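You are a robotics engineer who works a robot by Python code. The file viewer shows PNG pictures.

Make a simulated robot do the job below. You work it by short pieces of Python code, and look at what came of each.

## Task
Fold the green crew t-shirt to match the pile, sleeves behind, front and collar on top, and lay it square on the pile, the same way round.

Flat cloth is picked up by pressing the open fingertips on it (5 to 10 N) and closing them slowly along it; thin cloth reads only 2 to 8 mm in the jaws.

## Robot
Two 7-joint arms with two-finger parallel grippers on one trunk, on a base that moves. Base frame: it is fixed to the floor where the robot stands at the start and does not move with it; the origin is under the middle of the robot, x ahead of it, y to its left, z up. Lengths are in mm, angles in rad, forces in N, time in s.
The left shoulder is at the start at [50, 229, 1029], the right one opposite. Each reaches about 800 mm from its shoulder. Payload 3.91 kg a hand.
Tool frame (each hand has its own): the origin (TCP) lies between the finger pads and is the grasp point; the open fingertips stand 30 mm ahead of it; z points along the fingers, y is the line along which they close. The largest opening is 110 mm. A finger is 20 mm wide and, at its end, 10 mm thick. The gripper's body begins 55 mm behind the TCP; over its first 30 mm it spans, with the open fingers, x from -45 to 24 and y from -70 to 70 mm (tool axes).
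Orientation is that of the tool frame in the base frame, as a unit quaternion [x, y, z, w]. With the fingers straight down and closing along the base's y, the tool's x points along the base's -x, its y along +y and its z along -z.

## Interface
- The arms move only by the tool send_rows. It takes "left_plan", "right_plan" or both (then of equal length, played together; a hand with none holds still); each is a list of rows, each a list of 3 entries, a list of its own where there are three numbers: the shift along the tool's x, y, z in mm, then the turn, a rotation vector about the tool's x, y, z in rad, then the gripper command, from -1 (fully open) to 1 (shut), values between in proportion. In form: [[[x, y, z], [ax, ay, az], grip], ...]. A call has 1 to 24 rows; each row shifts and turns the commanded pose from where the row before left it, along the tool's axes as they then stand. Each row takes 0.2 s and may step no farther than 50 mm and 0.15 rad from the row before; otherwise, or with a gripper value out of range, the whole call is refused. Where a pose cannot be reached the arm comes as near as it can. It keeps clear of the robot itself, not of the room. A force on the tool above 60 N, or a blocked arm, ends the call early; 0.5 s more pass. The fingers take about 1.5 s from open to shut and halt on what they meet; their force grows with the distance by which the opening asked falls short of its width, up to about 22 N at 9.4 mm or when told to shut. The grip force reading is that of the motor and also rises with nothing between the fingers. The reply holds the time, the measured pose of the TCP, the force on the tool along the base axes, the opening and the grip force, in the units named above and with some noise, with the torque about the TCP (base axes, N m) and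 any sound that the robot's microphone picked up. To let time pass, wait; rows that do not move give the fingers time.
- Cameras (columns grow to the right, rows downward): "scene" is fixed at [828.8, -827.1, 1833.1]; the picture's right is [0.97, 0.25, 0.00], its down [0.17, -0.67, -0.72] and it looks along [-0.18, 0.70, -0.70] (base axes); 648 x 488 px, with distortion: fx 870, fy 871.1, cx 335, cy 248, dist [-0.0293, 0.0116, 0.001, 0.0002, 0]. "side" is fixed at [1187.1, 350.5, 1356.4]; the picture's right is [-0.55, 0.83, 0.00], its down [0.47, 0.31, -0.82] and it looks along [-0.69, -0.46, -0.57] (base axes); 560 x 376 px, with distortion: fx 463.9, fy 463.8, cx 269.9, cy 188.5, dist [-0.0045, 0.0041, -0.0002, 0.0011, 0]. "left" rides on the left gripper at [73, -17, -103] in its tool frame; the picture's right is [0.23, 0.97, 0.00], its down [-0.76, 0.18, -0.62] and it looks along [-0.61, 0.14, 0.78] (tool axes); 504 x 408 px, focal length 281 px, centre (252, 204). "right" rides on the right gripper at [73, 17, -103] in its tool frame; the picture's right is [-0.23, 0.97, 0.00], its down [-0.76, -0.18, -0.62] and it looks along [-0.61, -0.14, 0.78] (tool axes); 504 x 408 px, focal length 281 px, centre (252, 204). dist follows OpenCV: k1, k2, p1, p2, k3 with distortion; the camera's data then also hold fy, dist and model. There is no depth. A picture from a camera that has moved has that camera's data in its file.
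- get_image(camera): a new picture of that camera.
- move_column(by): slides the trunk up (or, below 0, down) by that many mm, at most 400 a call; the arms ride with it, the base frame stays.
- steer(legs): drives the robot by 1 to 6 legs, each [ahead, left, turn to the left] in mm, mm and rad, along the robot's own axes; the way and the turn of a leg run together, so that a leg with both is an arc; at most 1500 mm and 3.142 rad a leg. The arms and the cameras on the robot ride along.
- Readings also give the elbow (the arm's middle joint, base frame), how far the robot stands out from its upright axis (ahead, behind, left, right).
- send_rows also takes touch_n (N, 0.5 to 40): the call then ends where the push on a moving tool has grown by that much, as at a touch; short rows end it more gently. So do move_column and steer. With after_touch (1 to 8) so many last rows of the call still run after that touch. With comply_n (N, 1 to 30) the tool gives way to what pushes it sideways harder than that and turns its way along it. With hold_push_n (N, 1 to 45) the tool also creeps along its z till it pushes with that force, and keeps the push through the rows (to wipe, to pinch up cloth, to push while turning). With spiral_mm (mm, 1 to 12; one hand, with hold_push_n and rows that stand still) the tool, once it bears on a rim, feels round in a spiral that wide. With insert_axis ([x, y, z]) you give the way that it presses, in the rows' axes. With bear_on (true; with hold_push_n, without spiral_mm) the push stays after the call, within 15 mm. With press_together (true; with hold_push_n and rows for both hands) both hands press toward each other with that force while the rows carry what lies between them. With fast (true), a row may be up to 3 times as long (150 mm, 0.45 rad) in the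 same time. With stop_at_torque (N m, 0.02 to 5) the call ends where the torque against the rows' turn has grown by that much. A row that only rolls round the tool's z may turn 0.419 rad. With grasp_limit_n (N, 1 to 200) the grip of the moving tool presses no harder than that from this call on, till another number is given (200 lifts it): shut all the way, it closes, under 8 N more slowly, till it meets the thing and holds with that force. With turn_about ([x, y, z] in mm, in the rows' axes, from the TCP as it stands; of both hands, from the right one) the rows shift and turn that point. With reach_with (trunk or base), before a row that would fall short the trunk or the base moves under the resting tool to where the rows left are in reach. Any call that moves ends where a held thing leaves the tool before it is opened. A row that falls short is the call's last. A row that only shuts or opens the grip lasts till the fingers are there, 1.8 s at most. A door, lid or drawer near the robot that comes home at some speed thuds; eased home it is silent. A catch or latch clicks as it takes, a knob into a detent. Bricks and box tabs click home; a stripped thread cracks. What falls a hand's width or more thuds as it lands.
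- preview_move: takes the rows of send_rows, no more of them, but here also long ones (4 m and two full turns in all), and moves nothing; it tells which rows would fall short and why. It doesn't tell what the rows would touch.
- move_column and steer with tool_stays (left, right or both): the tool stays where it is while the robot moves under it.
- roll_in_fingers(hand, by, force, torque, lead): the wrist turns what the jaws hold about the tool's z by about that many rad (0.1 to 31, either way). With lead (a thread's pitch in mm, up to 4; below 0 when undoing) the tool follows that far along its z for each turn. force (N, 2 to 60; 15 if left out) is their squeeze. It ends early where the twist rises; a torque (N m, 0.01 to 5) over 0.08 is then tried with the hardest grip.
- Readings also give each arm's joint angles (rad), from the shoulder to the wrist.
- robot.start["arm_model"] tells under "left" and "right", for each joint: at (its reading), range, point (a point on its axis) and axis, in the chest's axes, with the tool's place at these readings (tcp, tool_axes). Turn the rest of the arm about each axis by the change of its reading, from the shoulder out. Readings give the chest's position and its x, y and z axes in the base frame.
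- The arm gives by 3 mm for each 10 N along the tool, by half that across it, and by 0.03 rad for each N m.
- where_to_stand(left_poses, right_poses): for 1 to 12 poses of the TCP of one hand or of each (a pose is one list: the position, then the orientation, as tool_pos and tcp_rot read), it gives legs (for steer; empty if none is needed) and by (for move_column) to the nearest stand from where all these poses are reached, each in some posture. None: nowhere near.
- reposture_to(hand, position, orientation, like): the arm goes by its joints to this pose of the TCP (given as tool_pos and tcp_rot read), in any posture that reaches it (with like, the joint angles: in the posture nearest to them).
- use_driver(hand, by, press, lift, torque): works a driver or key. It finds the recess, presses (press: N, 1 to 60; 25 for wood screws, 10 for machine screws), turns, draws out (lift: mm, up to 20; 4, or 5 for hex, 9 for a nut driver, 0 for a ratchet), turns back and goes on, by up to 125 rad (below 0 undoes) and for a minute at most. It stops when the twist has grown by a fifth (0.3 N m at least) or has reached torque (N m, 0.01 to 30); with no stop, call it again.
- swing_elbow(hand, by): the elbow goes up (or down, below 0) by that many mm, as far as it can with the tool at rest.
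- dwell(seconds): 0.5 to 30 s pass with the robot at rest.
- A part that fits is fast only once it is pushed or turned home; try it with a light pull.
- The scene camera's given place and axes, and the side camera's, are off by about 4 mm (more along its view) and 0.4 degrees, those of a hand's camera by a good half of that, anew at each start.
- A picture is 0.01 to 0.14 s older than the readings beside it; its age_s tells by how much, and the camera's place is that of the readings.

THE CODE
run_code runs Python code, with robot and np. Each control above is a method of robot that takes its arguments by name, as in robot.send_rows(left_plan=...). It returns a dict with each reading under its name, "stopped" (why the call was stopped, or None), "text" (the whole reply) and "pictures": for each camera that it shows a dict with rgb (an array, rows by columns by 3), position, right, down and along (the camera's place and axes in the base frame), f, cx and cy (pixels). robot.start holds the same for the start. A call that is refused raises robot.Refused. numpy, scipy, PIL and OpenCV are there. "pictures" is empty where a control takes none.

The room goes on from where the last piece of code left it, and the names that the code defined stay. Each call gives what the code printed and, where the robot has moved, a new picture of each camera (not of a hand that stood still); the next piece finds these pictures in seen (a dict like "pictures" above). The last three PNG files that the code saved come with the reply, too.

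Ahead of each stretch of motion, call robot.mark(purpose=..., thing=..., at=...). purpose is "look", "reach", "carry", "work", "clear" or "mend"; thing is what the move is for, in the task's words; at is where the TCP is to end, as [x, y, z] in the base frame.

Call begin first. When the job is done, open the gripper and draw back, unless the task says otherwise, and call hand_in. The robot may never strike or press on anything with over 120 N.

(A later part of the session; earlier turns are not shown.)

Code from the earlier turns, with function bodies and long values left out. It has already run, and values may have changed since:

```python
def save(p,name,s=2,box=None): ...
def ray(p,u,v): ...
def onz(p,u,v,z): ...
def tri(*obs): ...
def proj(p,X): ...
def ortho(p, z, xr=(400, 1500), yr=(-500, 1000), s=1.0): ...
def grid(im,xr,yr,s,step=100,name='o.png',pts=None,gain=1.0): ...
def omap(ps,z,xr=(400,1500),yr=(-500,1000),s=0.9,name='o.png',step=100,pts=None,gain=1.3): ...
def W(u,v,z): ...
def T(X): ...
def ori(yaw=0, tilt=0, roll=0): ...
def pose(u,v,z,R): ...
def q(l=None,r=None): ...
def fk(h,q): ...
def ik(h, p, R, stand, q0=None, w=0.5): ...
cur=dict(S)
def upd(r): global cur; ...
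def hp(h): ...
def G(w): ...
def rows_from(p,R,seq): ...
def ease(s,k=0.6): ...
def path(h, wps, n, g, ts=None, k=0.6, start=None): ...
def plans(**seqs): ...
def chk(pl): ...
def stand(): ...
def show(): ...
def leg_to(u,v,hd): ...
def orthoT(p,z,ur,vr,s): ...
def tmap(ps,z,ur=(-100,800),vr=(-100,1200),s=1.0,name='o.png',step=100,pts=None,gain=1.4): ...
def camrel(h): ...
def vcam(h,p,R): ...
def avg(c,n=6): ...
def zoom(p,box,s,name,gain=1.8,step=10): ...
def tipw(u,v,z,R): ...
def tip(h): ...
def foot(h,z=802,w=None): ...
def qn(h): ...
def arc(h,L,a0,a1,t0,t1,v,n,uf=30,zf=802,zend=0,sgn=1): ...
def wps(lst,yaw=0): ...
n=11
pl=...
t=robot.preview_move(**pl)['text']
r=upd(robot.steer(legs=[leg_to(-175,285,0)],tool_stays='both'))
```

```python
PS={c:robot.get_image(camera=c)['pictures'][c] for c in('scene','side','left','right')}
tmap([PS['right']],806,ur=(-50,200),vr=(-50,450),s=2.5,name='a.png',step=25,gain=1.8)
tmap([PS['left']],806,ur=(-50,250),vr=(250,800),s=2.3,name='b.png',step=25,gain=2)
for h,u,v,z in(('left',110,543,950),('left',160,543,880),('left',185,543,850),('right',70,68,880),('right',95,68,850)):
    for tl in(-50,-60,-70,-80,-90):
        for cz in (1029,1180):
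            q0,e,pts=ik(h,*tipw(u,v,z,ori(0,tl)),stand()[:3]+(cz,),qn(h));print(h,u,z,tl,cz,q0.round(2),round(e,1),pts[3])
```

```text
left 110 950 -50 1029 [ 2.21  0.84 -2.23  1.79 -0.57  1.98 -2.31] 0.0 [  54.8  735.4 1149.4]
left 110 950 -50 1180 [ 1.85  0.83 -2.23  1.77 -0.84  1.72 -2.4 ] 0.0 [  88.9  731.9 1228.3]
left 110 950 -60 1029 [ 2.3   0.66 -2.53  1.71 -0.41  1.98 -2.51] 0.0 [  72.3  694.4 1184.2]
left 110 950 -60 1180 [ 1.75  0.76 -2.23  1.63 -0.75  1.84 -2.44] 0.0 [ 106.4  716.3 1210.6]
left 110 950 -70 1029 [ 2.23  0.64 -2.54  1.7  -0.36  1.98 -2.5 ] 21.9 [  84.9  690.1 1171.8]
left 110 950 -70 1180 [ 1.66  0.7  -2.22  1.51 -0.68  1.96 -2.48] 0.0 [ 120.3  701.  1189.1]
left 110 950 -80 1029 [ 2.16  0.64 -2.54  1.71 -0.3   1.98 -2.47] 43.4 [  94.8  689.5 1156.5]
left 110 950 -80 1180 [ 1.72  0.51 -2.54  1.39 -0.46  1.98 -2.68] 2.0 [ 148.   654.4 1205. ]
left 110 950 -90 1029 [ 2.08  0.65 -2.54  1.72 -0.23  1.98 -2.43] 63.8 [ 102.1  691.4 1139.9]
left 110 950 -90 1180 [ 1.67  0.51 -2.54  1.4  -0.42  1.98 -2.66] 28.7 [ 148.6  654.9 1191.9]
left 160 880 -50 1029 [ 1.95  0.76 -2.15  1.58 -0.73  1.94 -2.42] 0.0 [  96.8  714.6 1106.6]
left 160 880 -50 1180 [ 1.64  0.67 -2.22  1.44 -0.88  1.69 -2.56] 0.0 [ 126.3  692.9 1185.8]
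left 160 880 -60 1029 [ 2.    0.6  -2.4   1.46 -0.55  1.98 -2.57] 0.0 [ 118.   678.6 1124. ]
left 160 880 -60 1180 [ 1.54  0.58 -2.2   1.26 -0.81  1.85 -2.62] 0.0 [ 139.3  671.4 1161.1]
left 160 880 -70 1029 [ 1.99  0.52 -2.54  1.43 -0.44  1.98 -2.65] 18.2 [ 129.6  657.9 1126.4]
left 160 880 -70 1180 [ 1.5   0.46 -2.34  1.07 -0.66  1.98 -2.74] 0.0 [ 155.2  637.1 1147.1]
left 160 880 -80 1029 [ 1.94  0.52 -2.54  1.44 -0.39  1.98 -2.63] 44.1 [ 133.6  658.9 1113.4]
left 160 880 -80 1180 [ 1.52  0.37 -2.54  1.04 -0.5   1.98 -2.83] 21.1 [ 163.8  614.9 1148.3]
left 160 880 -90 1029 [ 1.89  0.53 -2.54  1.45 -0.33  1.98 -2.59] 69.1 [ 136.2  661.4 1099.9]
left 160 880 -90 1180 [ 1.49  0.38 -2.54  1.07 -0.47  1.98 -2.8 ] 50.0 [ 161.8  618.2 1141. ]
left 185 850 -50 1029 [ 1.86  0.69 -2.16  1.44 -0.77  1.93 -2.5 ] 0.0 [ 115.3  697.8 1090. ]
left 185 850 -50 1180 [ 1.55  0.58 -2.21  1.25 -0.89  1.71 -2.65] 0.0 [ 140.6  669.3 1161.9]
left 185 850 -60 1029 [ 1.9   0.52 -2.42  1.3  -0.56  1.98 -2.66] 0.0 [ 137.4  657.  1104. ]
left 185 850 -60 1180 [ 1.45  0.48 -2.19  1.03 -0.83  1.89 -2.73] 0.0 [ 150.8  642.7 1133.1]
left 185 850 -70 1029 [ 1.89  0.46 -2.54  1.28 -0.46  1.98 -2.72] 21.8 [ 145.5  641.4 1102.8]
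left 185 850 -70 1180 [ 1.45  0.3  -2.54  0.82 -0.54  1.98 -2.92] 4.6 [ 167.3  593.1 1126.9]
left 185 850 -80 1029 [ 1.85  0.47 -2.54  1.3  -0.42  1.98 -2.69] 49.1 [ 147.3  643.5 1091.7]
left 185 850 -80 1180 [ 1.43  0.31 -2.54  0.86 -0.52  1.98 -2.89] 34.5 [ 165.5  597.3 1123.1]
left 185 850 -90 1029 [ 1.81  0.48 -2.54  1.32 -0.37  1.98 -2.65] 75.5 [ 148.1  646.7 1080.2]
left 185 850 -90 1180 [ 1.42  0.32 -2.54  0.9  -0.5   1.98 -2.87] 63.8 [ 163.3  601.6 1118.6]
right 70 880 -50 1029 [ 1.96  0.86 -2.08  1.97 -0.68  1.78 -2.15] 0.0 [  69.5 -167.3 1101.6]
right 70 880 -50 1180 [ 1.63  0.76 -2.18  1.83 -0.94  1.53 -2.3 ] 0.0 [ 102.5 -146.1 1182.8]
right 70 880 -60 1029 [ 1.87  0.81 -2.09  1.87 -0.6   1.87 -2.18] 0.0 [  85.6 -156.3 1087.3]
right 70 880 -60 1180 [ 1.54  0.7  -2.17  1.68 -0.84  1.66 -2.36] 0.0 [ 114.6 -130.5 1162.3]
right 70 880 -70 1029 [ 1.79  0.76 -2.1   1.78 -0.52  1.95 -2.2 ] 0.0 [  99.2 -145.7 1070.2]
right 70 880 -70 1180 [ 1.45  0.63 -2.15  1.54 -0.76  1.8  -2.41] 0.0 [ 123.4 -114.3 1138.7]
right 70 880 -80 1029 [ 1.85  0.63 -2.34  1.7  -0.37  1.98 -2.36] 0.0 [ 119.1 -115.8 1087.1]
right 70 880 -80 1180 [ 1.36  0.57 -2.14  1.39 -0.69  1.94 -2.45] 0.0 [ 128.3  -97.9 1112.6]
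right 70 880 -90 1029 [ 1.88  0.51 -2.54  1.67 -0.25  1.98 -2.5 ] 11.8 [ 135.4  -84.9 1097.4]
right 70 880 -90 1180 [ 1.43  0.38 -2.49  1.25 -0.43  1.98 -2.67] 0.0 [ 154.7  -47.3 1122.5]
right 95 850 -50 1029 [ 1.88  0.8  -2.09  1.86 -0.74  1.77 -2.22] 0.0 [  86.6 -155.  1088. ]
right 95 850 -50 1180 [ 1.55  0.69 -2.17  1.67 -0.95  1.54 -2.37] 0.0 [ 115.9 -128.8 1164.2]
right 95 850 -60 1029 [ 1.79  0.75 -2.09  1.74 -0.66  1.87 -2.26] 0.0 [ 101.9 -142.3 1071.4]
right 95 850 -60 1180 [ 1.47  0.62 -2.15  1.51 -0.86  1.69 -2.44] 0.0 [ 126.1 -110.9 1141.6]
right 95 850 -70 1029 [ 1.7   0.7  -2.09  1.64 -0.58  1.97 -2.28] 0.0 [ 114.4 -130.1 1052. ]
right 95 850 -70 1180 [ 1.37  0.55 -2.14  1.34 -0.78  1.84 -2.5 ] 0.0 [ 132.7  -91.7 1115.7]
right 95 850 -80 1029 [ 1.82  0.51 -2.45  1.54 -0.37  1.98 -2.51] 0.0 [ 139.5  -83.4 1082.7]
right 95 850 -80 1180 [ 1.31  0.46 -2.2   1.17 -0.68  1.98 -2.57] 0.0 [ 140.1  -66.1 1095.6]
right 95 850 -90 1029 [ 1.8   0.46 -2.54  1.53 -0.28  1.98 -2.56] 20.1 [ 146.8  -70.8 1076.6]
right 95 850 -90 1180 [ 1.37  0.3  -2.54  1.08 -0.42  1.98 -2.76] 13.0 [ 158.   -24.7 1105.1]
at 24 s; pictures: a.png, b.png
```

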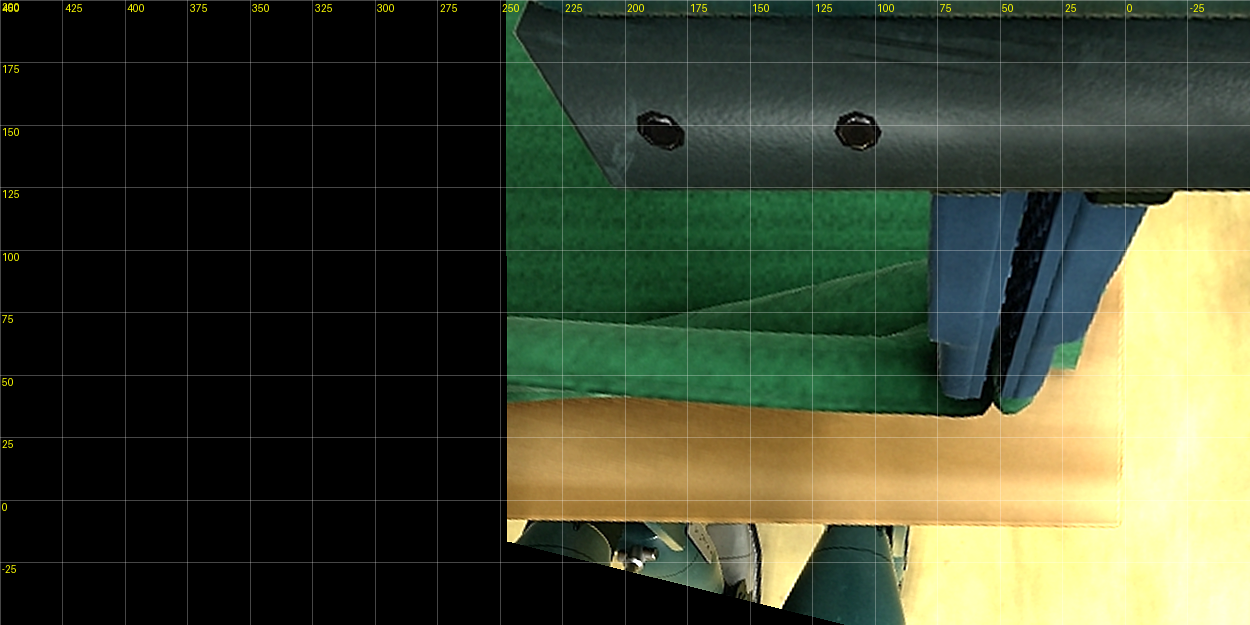

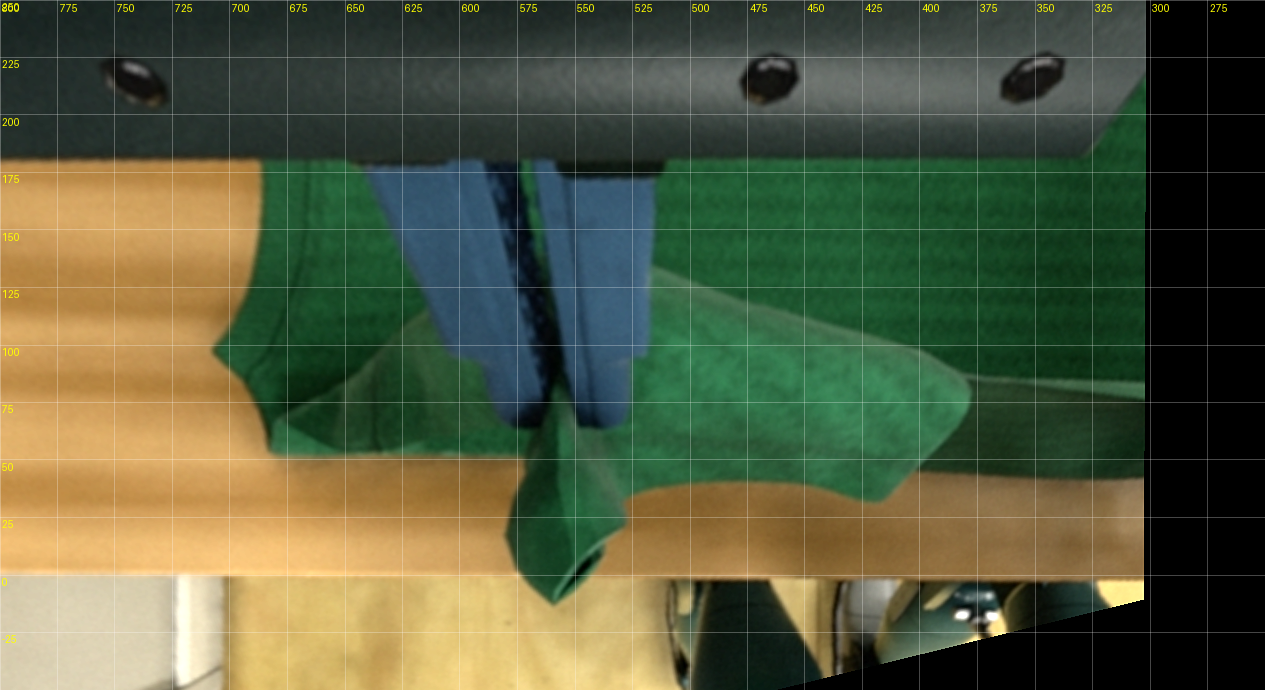

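```python
robot.mark(purpose='work',thing='green crew t-shirt: fold the near side in',at=list(map(float,W(160,543,925))))
n=9
pl=plans(left=path('left',wps([(100,543,950,-42),(135,544,908,-56)]),n,1.0,k=0.7),
         right=path('right',wps([(58,66,882,-48),(72,65,866,-68)]),n,1.0,k=0.7))
chk(pl);t=robot.preview_move(**pl)['text'];print(t)
def pics():
    global PS
    PS={c:robot.get_image(camera=c)['pictures'][c] for c in('scene','side','left','right')}
if 'every row' in t:
    r=upd(robot.send_rows(**pl));show();pics()
    save(PS['side'],'a.png',3.5,(130,100,500,376))
    tmap([PS['right']],806,ur=(-50,200),vr=(-50,450),s=2.5,name='b.png',step=25,gain=1.8)
    tmap([PS['left']],806,ur=(-50,250),vr=(250,800),s=2.3,name='c.png',step=25,gain=2)
```

```text
left_plan 9 max step 16.8 0.096
right_plan 9 max step 8.9 0.12
every row is in reach
t 26.5 stand (np.float64(-180.4), np.float64(287.0), np.float64(-0.4), 1029.0) stopped None
left tcp [159.8 543.6 924.5] tip [135.  543.6 907.7] w 4.2 gf 21.0 F [-0.2, -0.3, -0.1] elbow [  88.2  718.3 1116.1] q [2.0, 0.77, -2.185, 1.627, -0.623, 2.009, -2.375]
right tcp [ 99.9  65.1 877. ] tip [ 72.2  65.1 865.6] w 3.4 gf 21.8 F [-0.5, 0.1, 0.0] elbow [  99.8 -145.6 1071.9] q [1.799, 0.766, -2.136, 1.78, -0.562, 1.909, -2.239]
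at 27 s; pictures: scene, right, left, side, a.png, b.png, c.png
```

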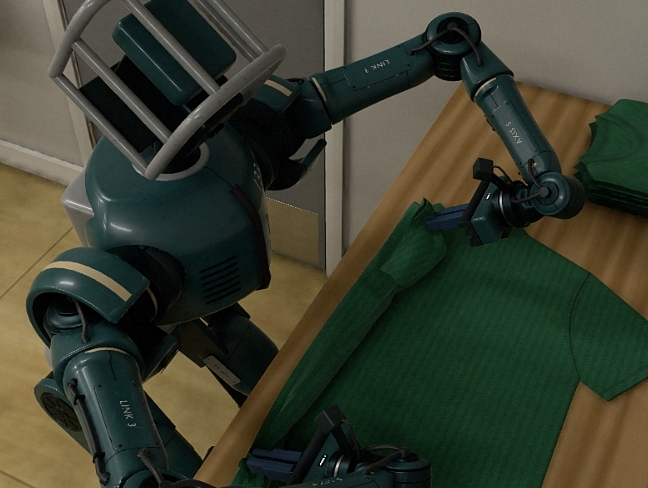

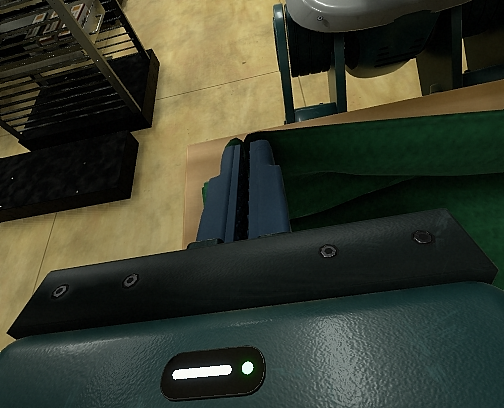

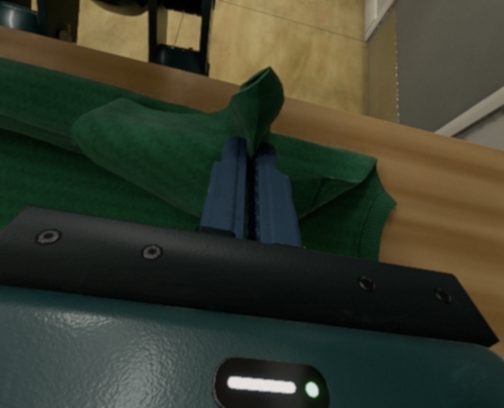

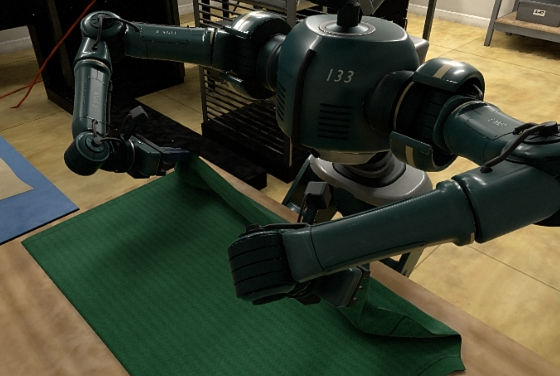

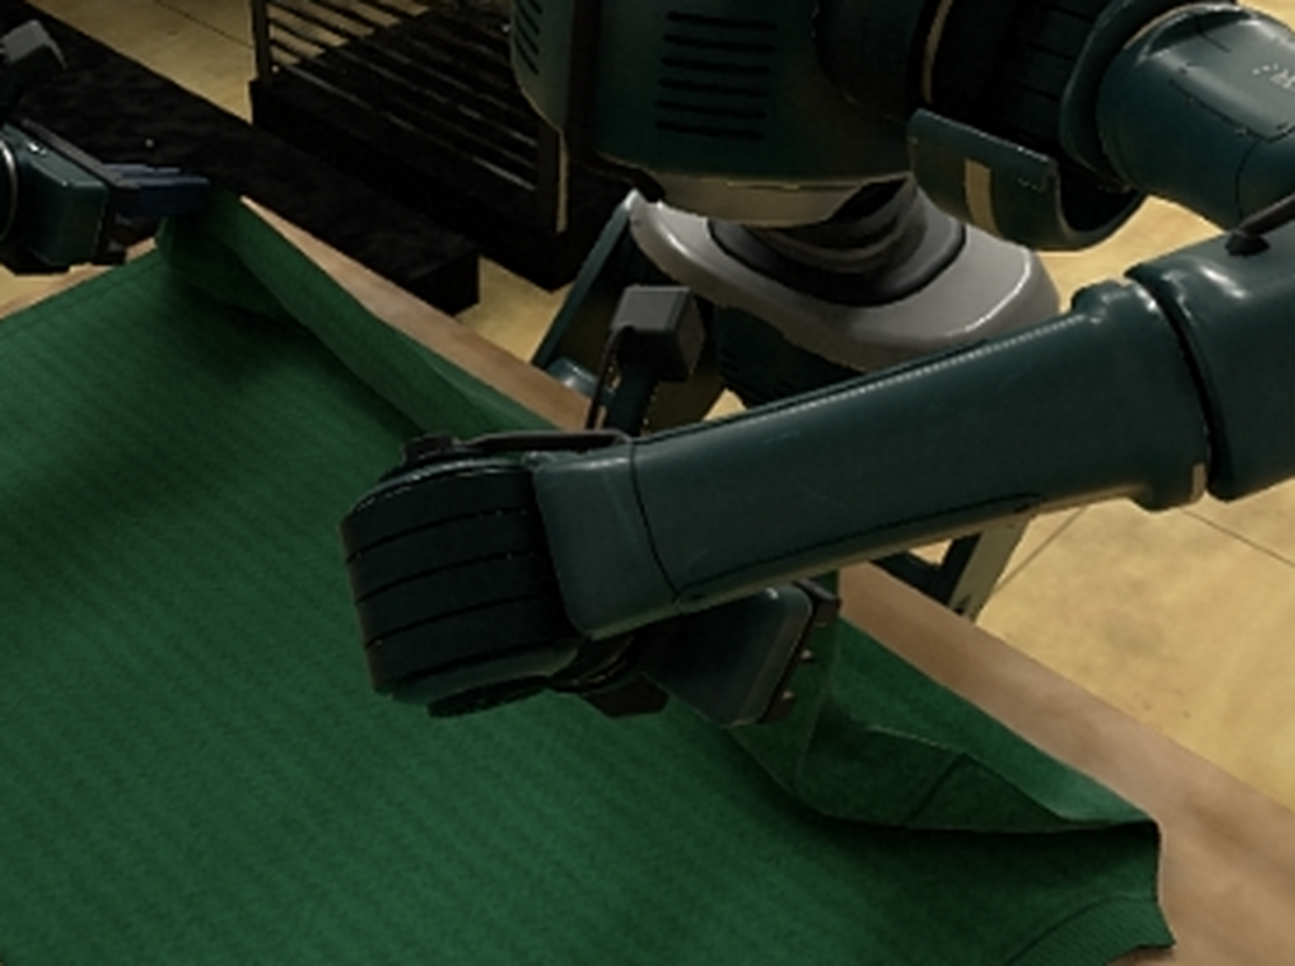

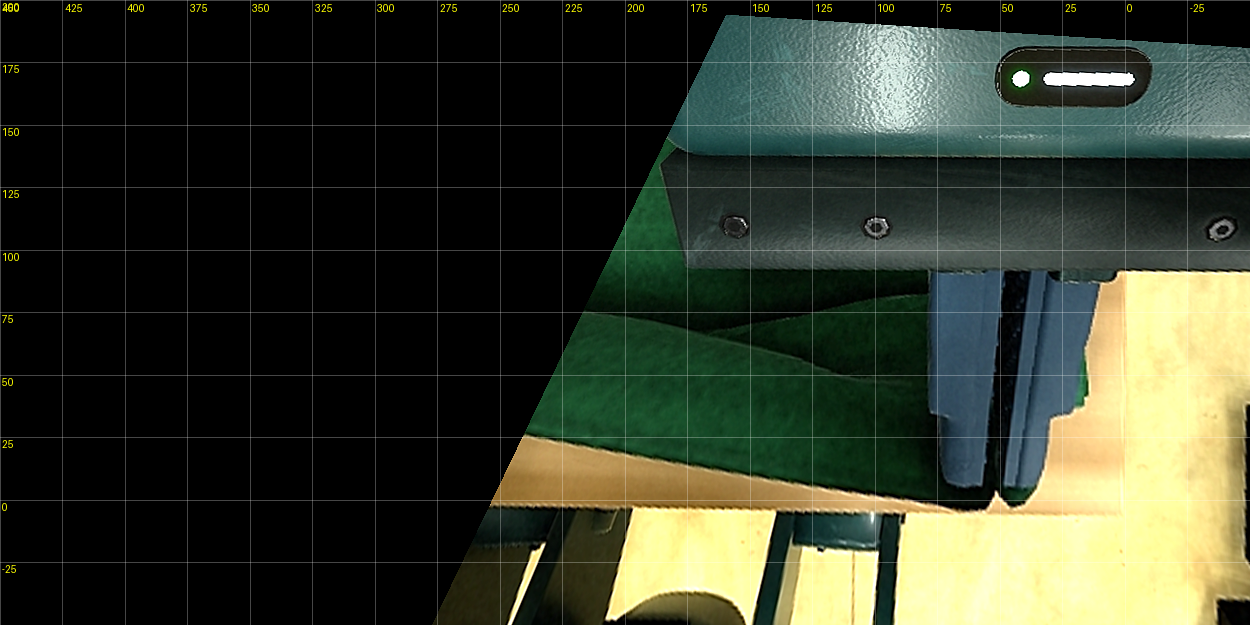

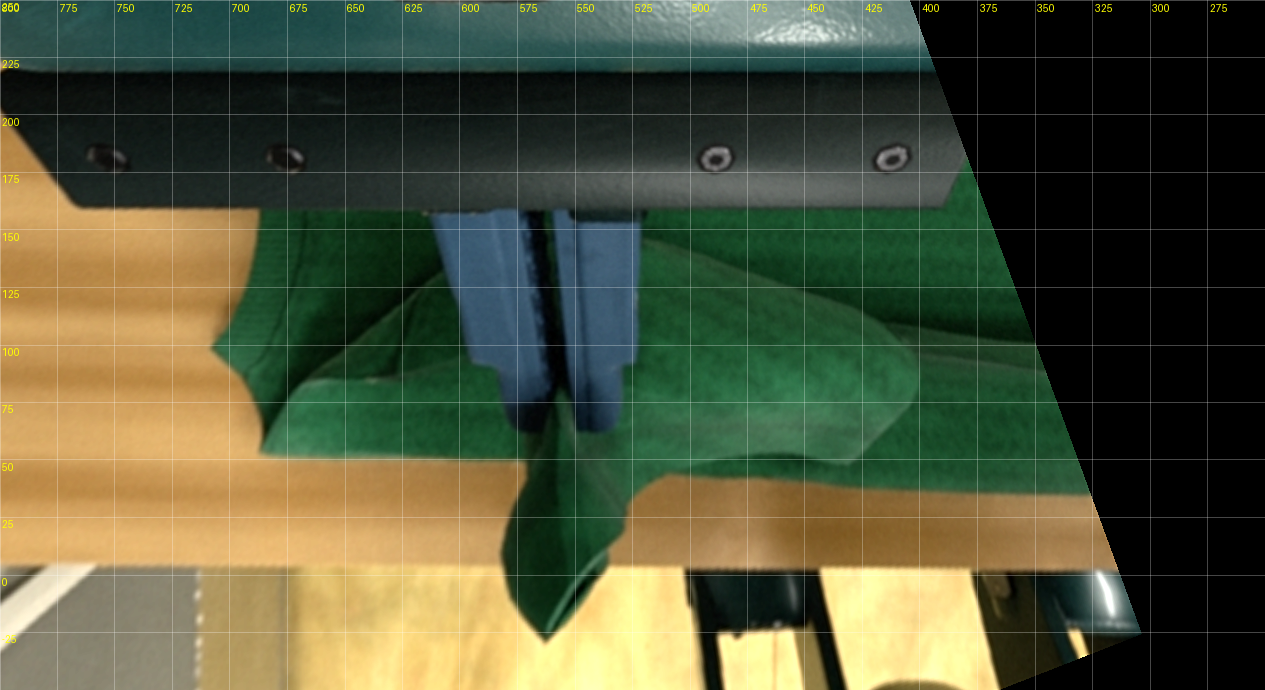

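```python
robot.mark(purpose='work',thing='green crew t-shirt: fold the near side in',at=list(map(float,W(222,545,860))))
n=8
pl=plans(left=path('left',wps([(168,545,872,-55),(198,546,842,-53)]),n,1.0,k=0.7),
         right=path('right',wps([(88,64,852,-67),(101,63,838,-64)]),n,1.0,k=0.7))
chk(pl);t=robot.preview_move(**pl)['text'];print(t)
if 'every row' in t:
    r=upd(robot.send_rows(**pl));show();pics()
    save(PS['scene'],'a.png',3.5,(200,160,540,488))
    tmap([PS['right']],806,ur=(-50,200),vr=(-50,450),s=2.5,name='b.png',step=25,gain=1.8)
    tmap([PS['left']],806,ur=(-50,250),vr=(250,800),s=2.3,name='c.png',step=25,gain=2)
```

```text
left_plan 8 max step 15.5 0.012
right_plan 8 max step 6.8 0.017
every row is in reach
t 28.7 stand (np.float64(-180.4), np.float64(287.0), np.float64(-0.4), 1029.8) stopped None
left tcp [221.8 546.  860.5] tip [197.8 546.  842.5] w 4.2 gf 20.8 F [-0.6, -0.5, 0.1] elbow [ 127.1  681.2 1081.1] q [1.812, 0.618, -2.18, 1.309, -0.749, 1.981, -2.566]
right tcp [127.4  62.4 851.2] tip [100.4  62.4 838.1] w 3.4 gf 21.7 F [-0.1, 0.4, 0.1] elbow [ 110.7 -133.4 1063.9] q [1.756, 0.714, -2.142, 1.663, -0.639, 1.899, -2.323]
at 29 s; pictures: scene, right, left, side, a.png, b.png, c.png
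```

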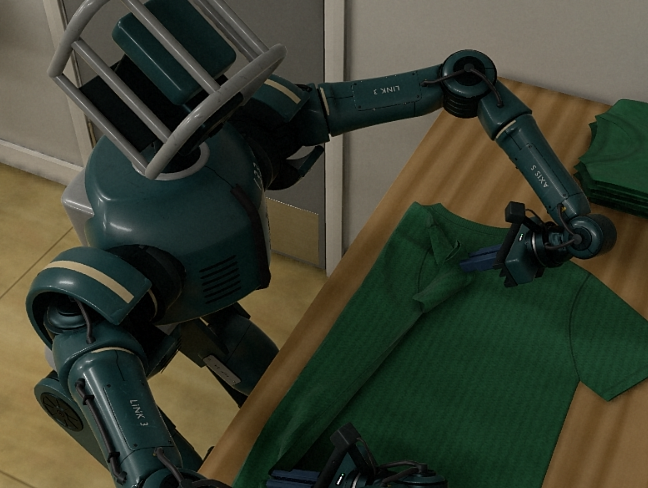

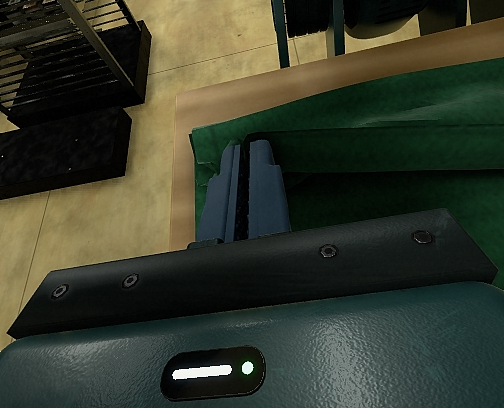

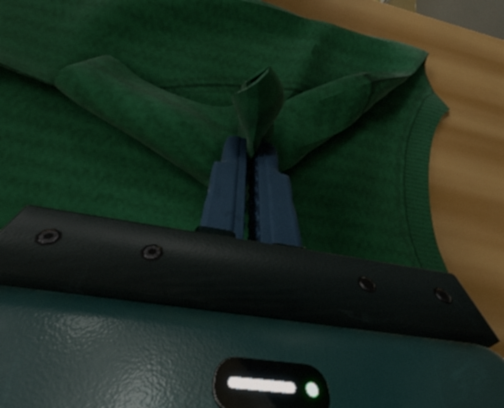

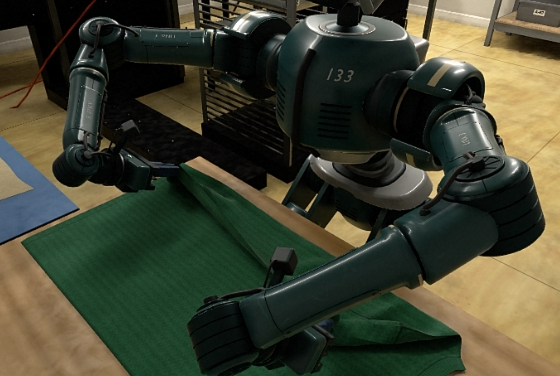

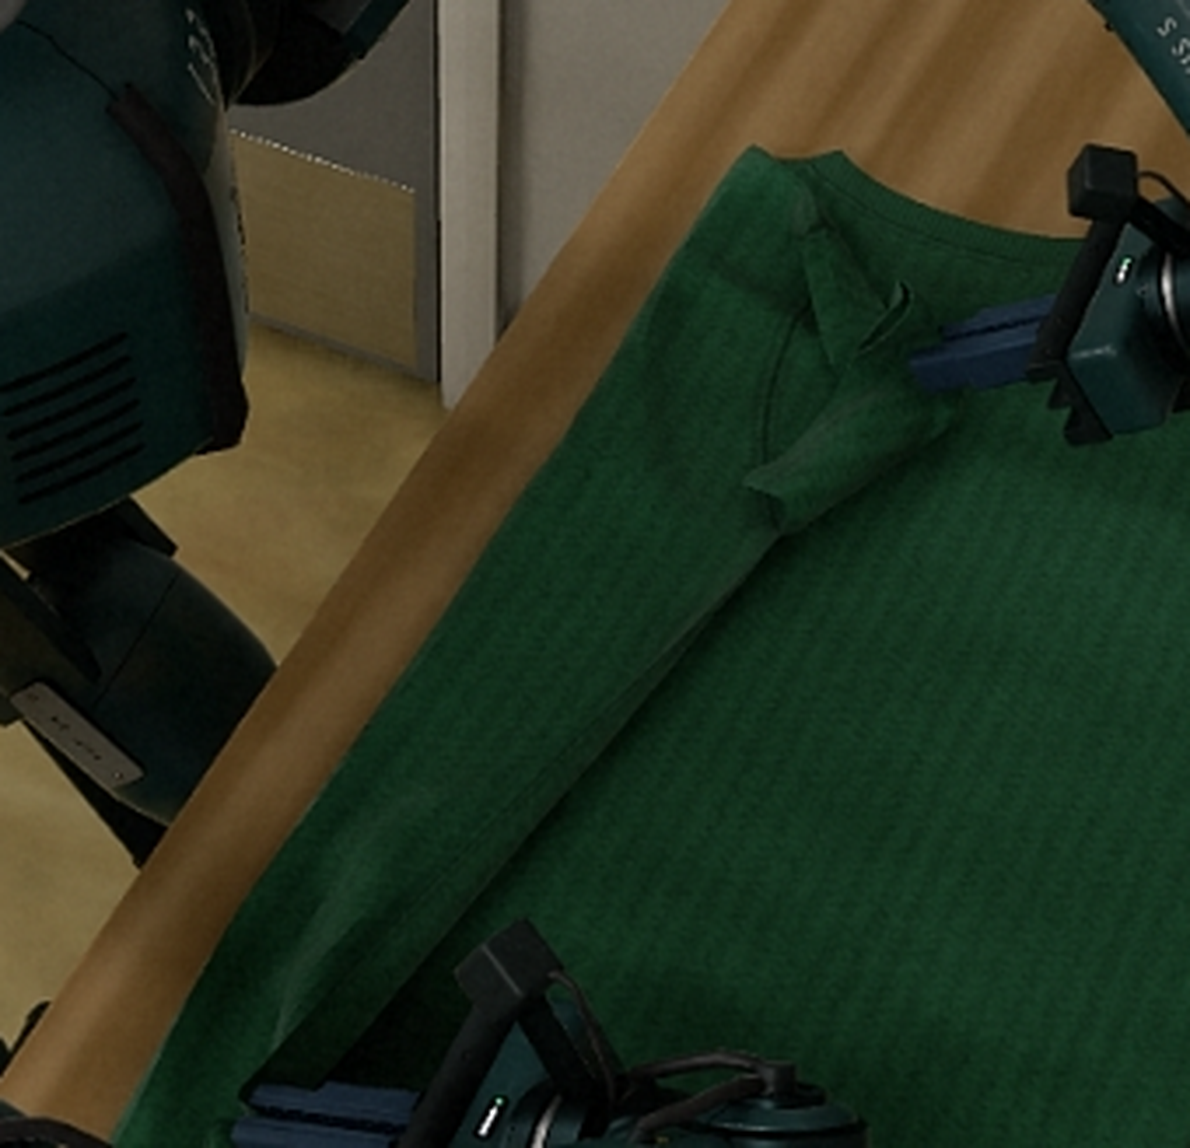

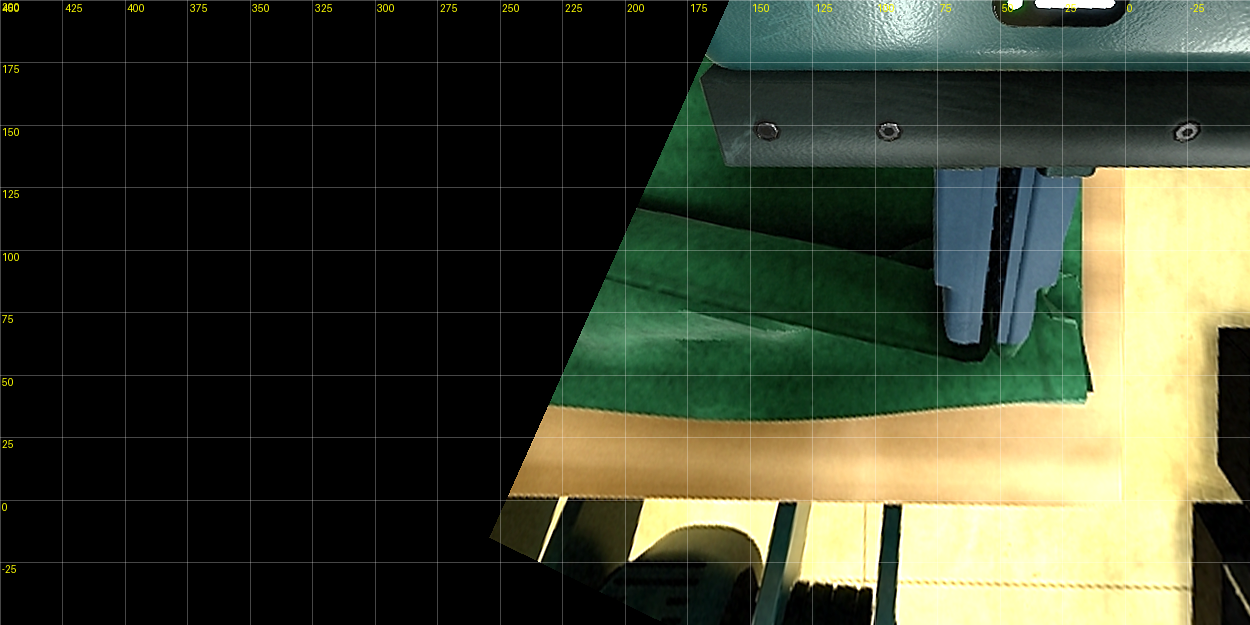

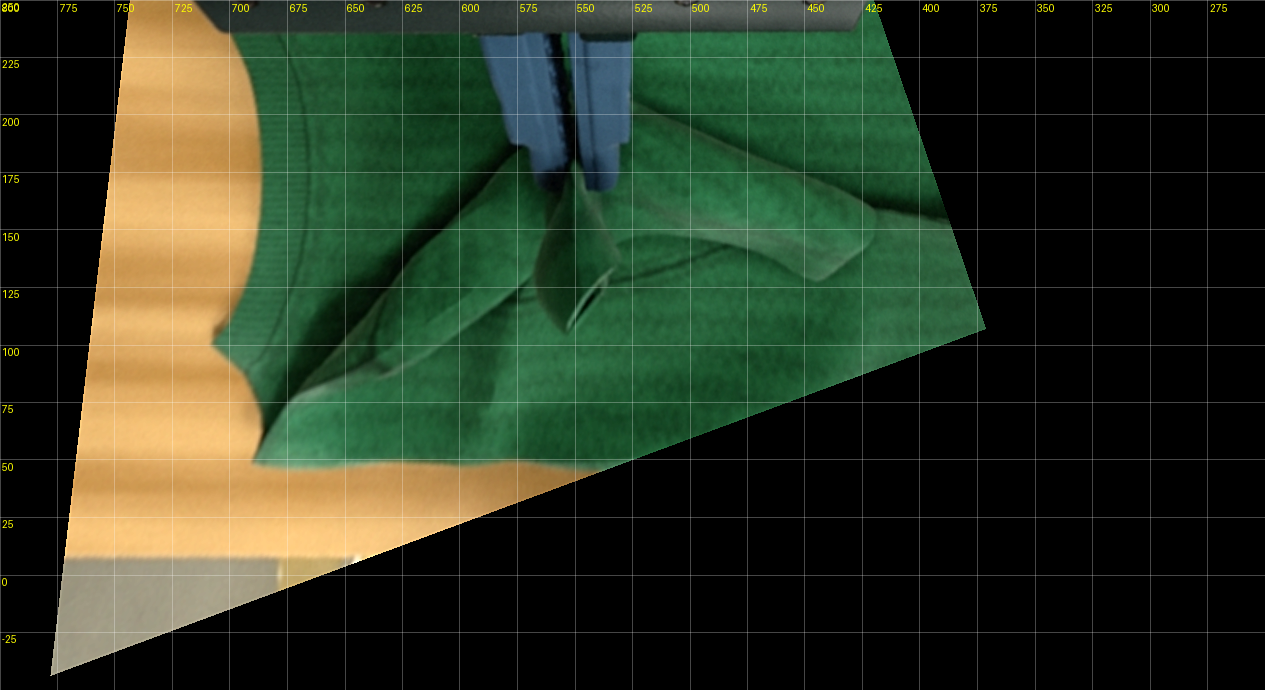

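```python
robot.mark(purpose='clear',thing='near flap of the green crew t-shirt',at=list(map(float,W(330,545,910))))
def hold(h,gs): 
    p,R=hp(h);return [(p,R,g) for g in gs]
op=[G(14),G(28),G(40)]
n=10
pl=plans(left=hold('left',op)+path('left',wps([(245,546,848,-50),(315,545,885,-28)]),n,G(40),k=0.7),
         right=hold('right',op)+path('right',wps([(150,62,846,-60),(235,60,885,-30)]),n,G(40),k=0.7))
chk(pl);t=robot.preview_move(**pl)['text'];print(t)
if 'every row' in t:
    r=upd(robot.send_rows(**pl));show();pics()
    save(PS['scene'],'a.png',3.5,(200,160,540,488))
    tmap([PS['scene']],805,ur=(-50,600),vr=(-50,850),s=1.4,name='b.png',step=50,gain=1.8)
    tmap([PS['side']],805,ur=(-50,600),vr=(-50,850),s=1.4,name='c.png',step=50,gain=1.8)
```

```text
left_plan 13 max step 16.8 0.075
right_plan 13 max step 19.2 0.098
every row is in reach
t 32.8 stand (np.float64(-180.4), np.float64(287.0), np.float64(-0.4), 1028.4) stopped None
left tcp [329.2 545.4 911.1] tip [315.2 545.4 884.6] w 40.3 gf 0.0 F [-0.1, 0.0, -0.2] elbow [ 137.1  645.5 1117.9] q [1.936, 0.489, -2.161, 1.025, -0.887, 1.855, -2.728]
right tcp [249.9  60.  909.9] tip [234.8  60.  884. ] w 39.9 gf 0.0 F [0.0, 0.2, -0.3] elbow [ 107.8 -118.6 1120.9] q [1.976, 0.656, -2.047, 1.473, -0.887, 1.794, -2.426]
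at 33 s; pictures: scene, right, left, side, a.png, b.png, c.png
```

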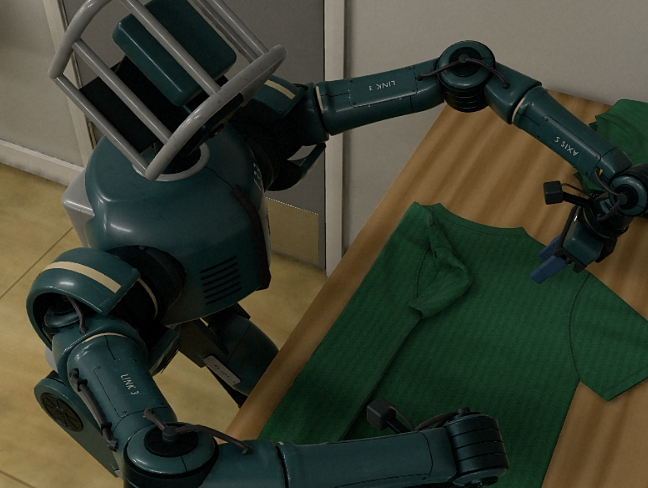

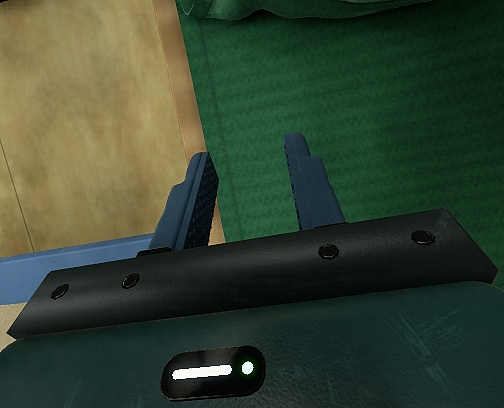

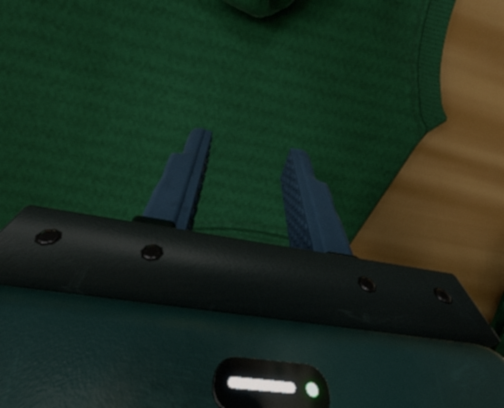

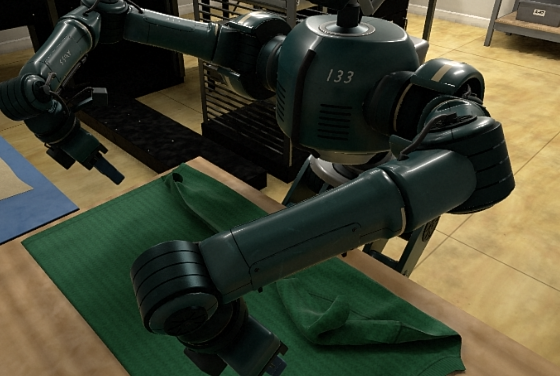

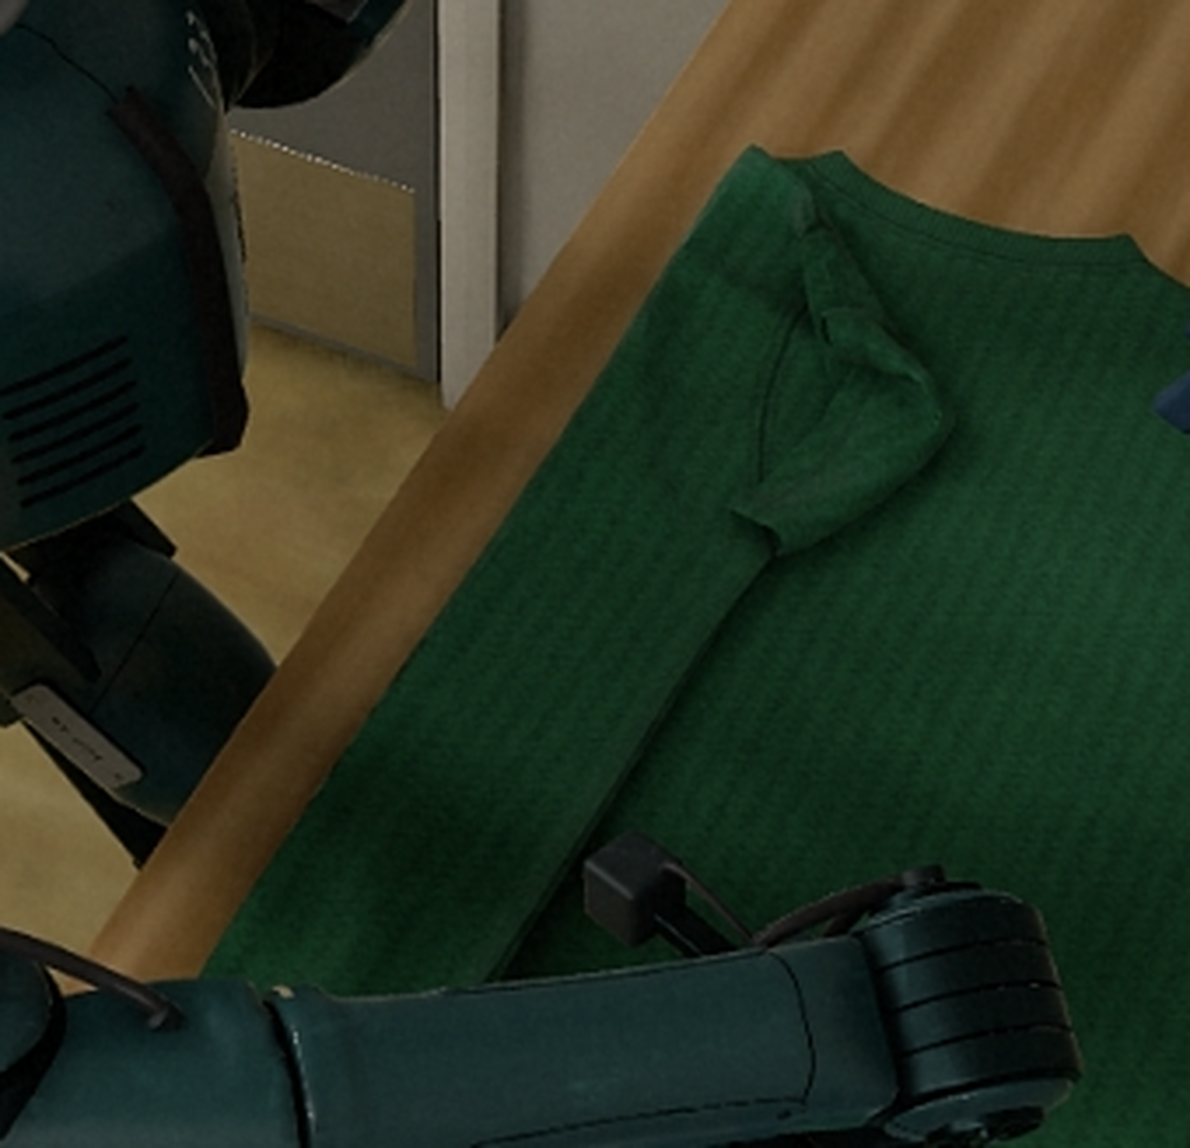

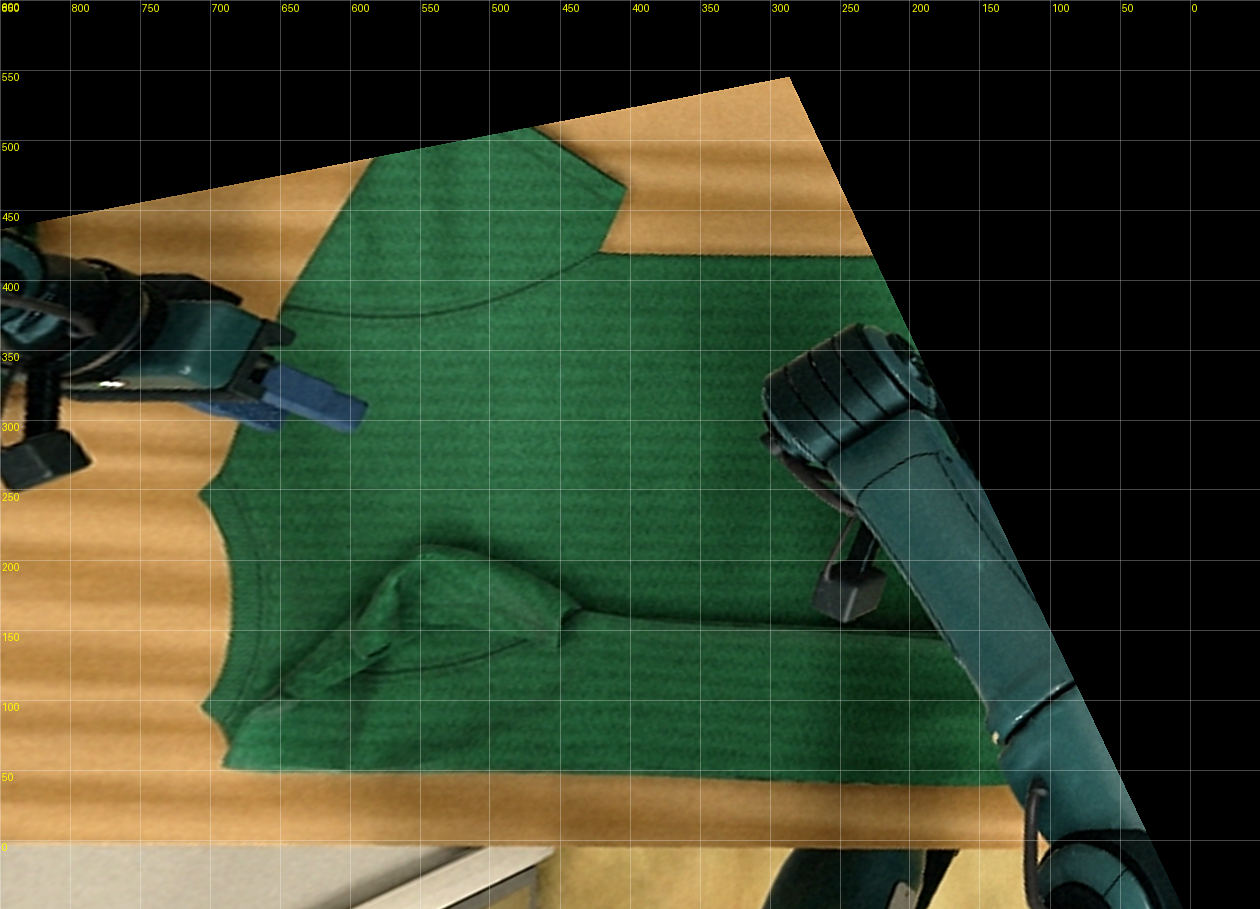

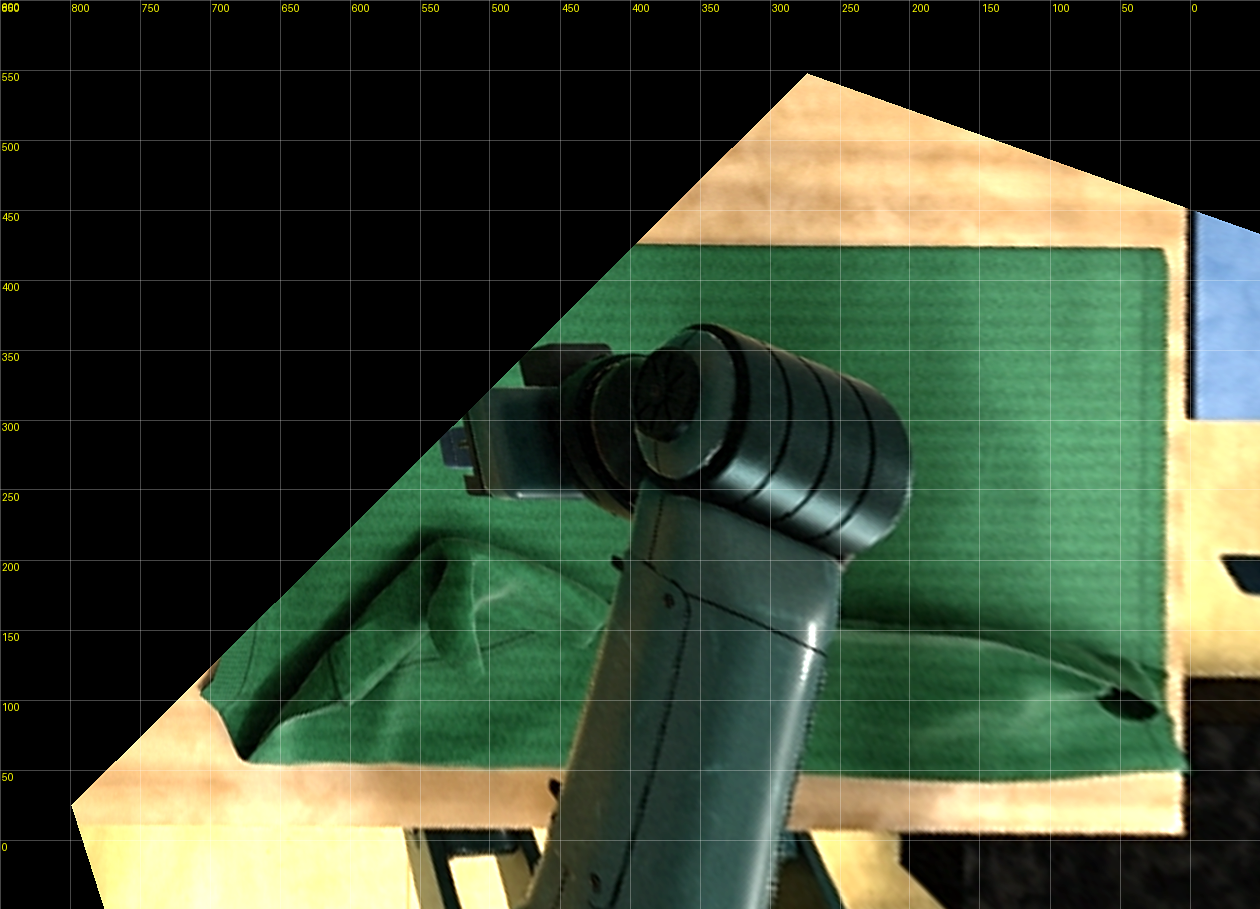

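```python
ASc=avg('scene',8);ASd=avg('side',8)
zoom(ASc,(390,195,490,325),9,'a.png',2.6)
zoom(ASd,(255,260,475,376),6,'b.png',2.2)
zoom(ASd,(140,150,260,240),9,'c.png',2.2)
```

```text
at 33 s; pictures: a.png, b.png, c.png
```

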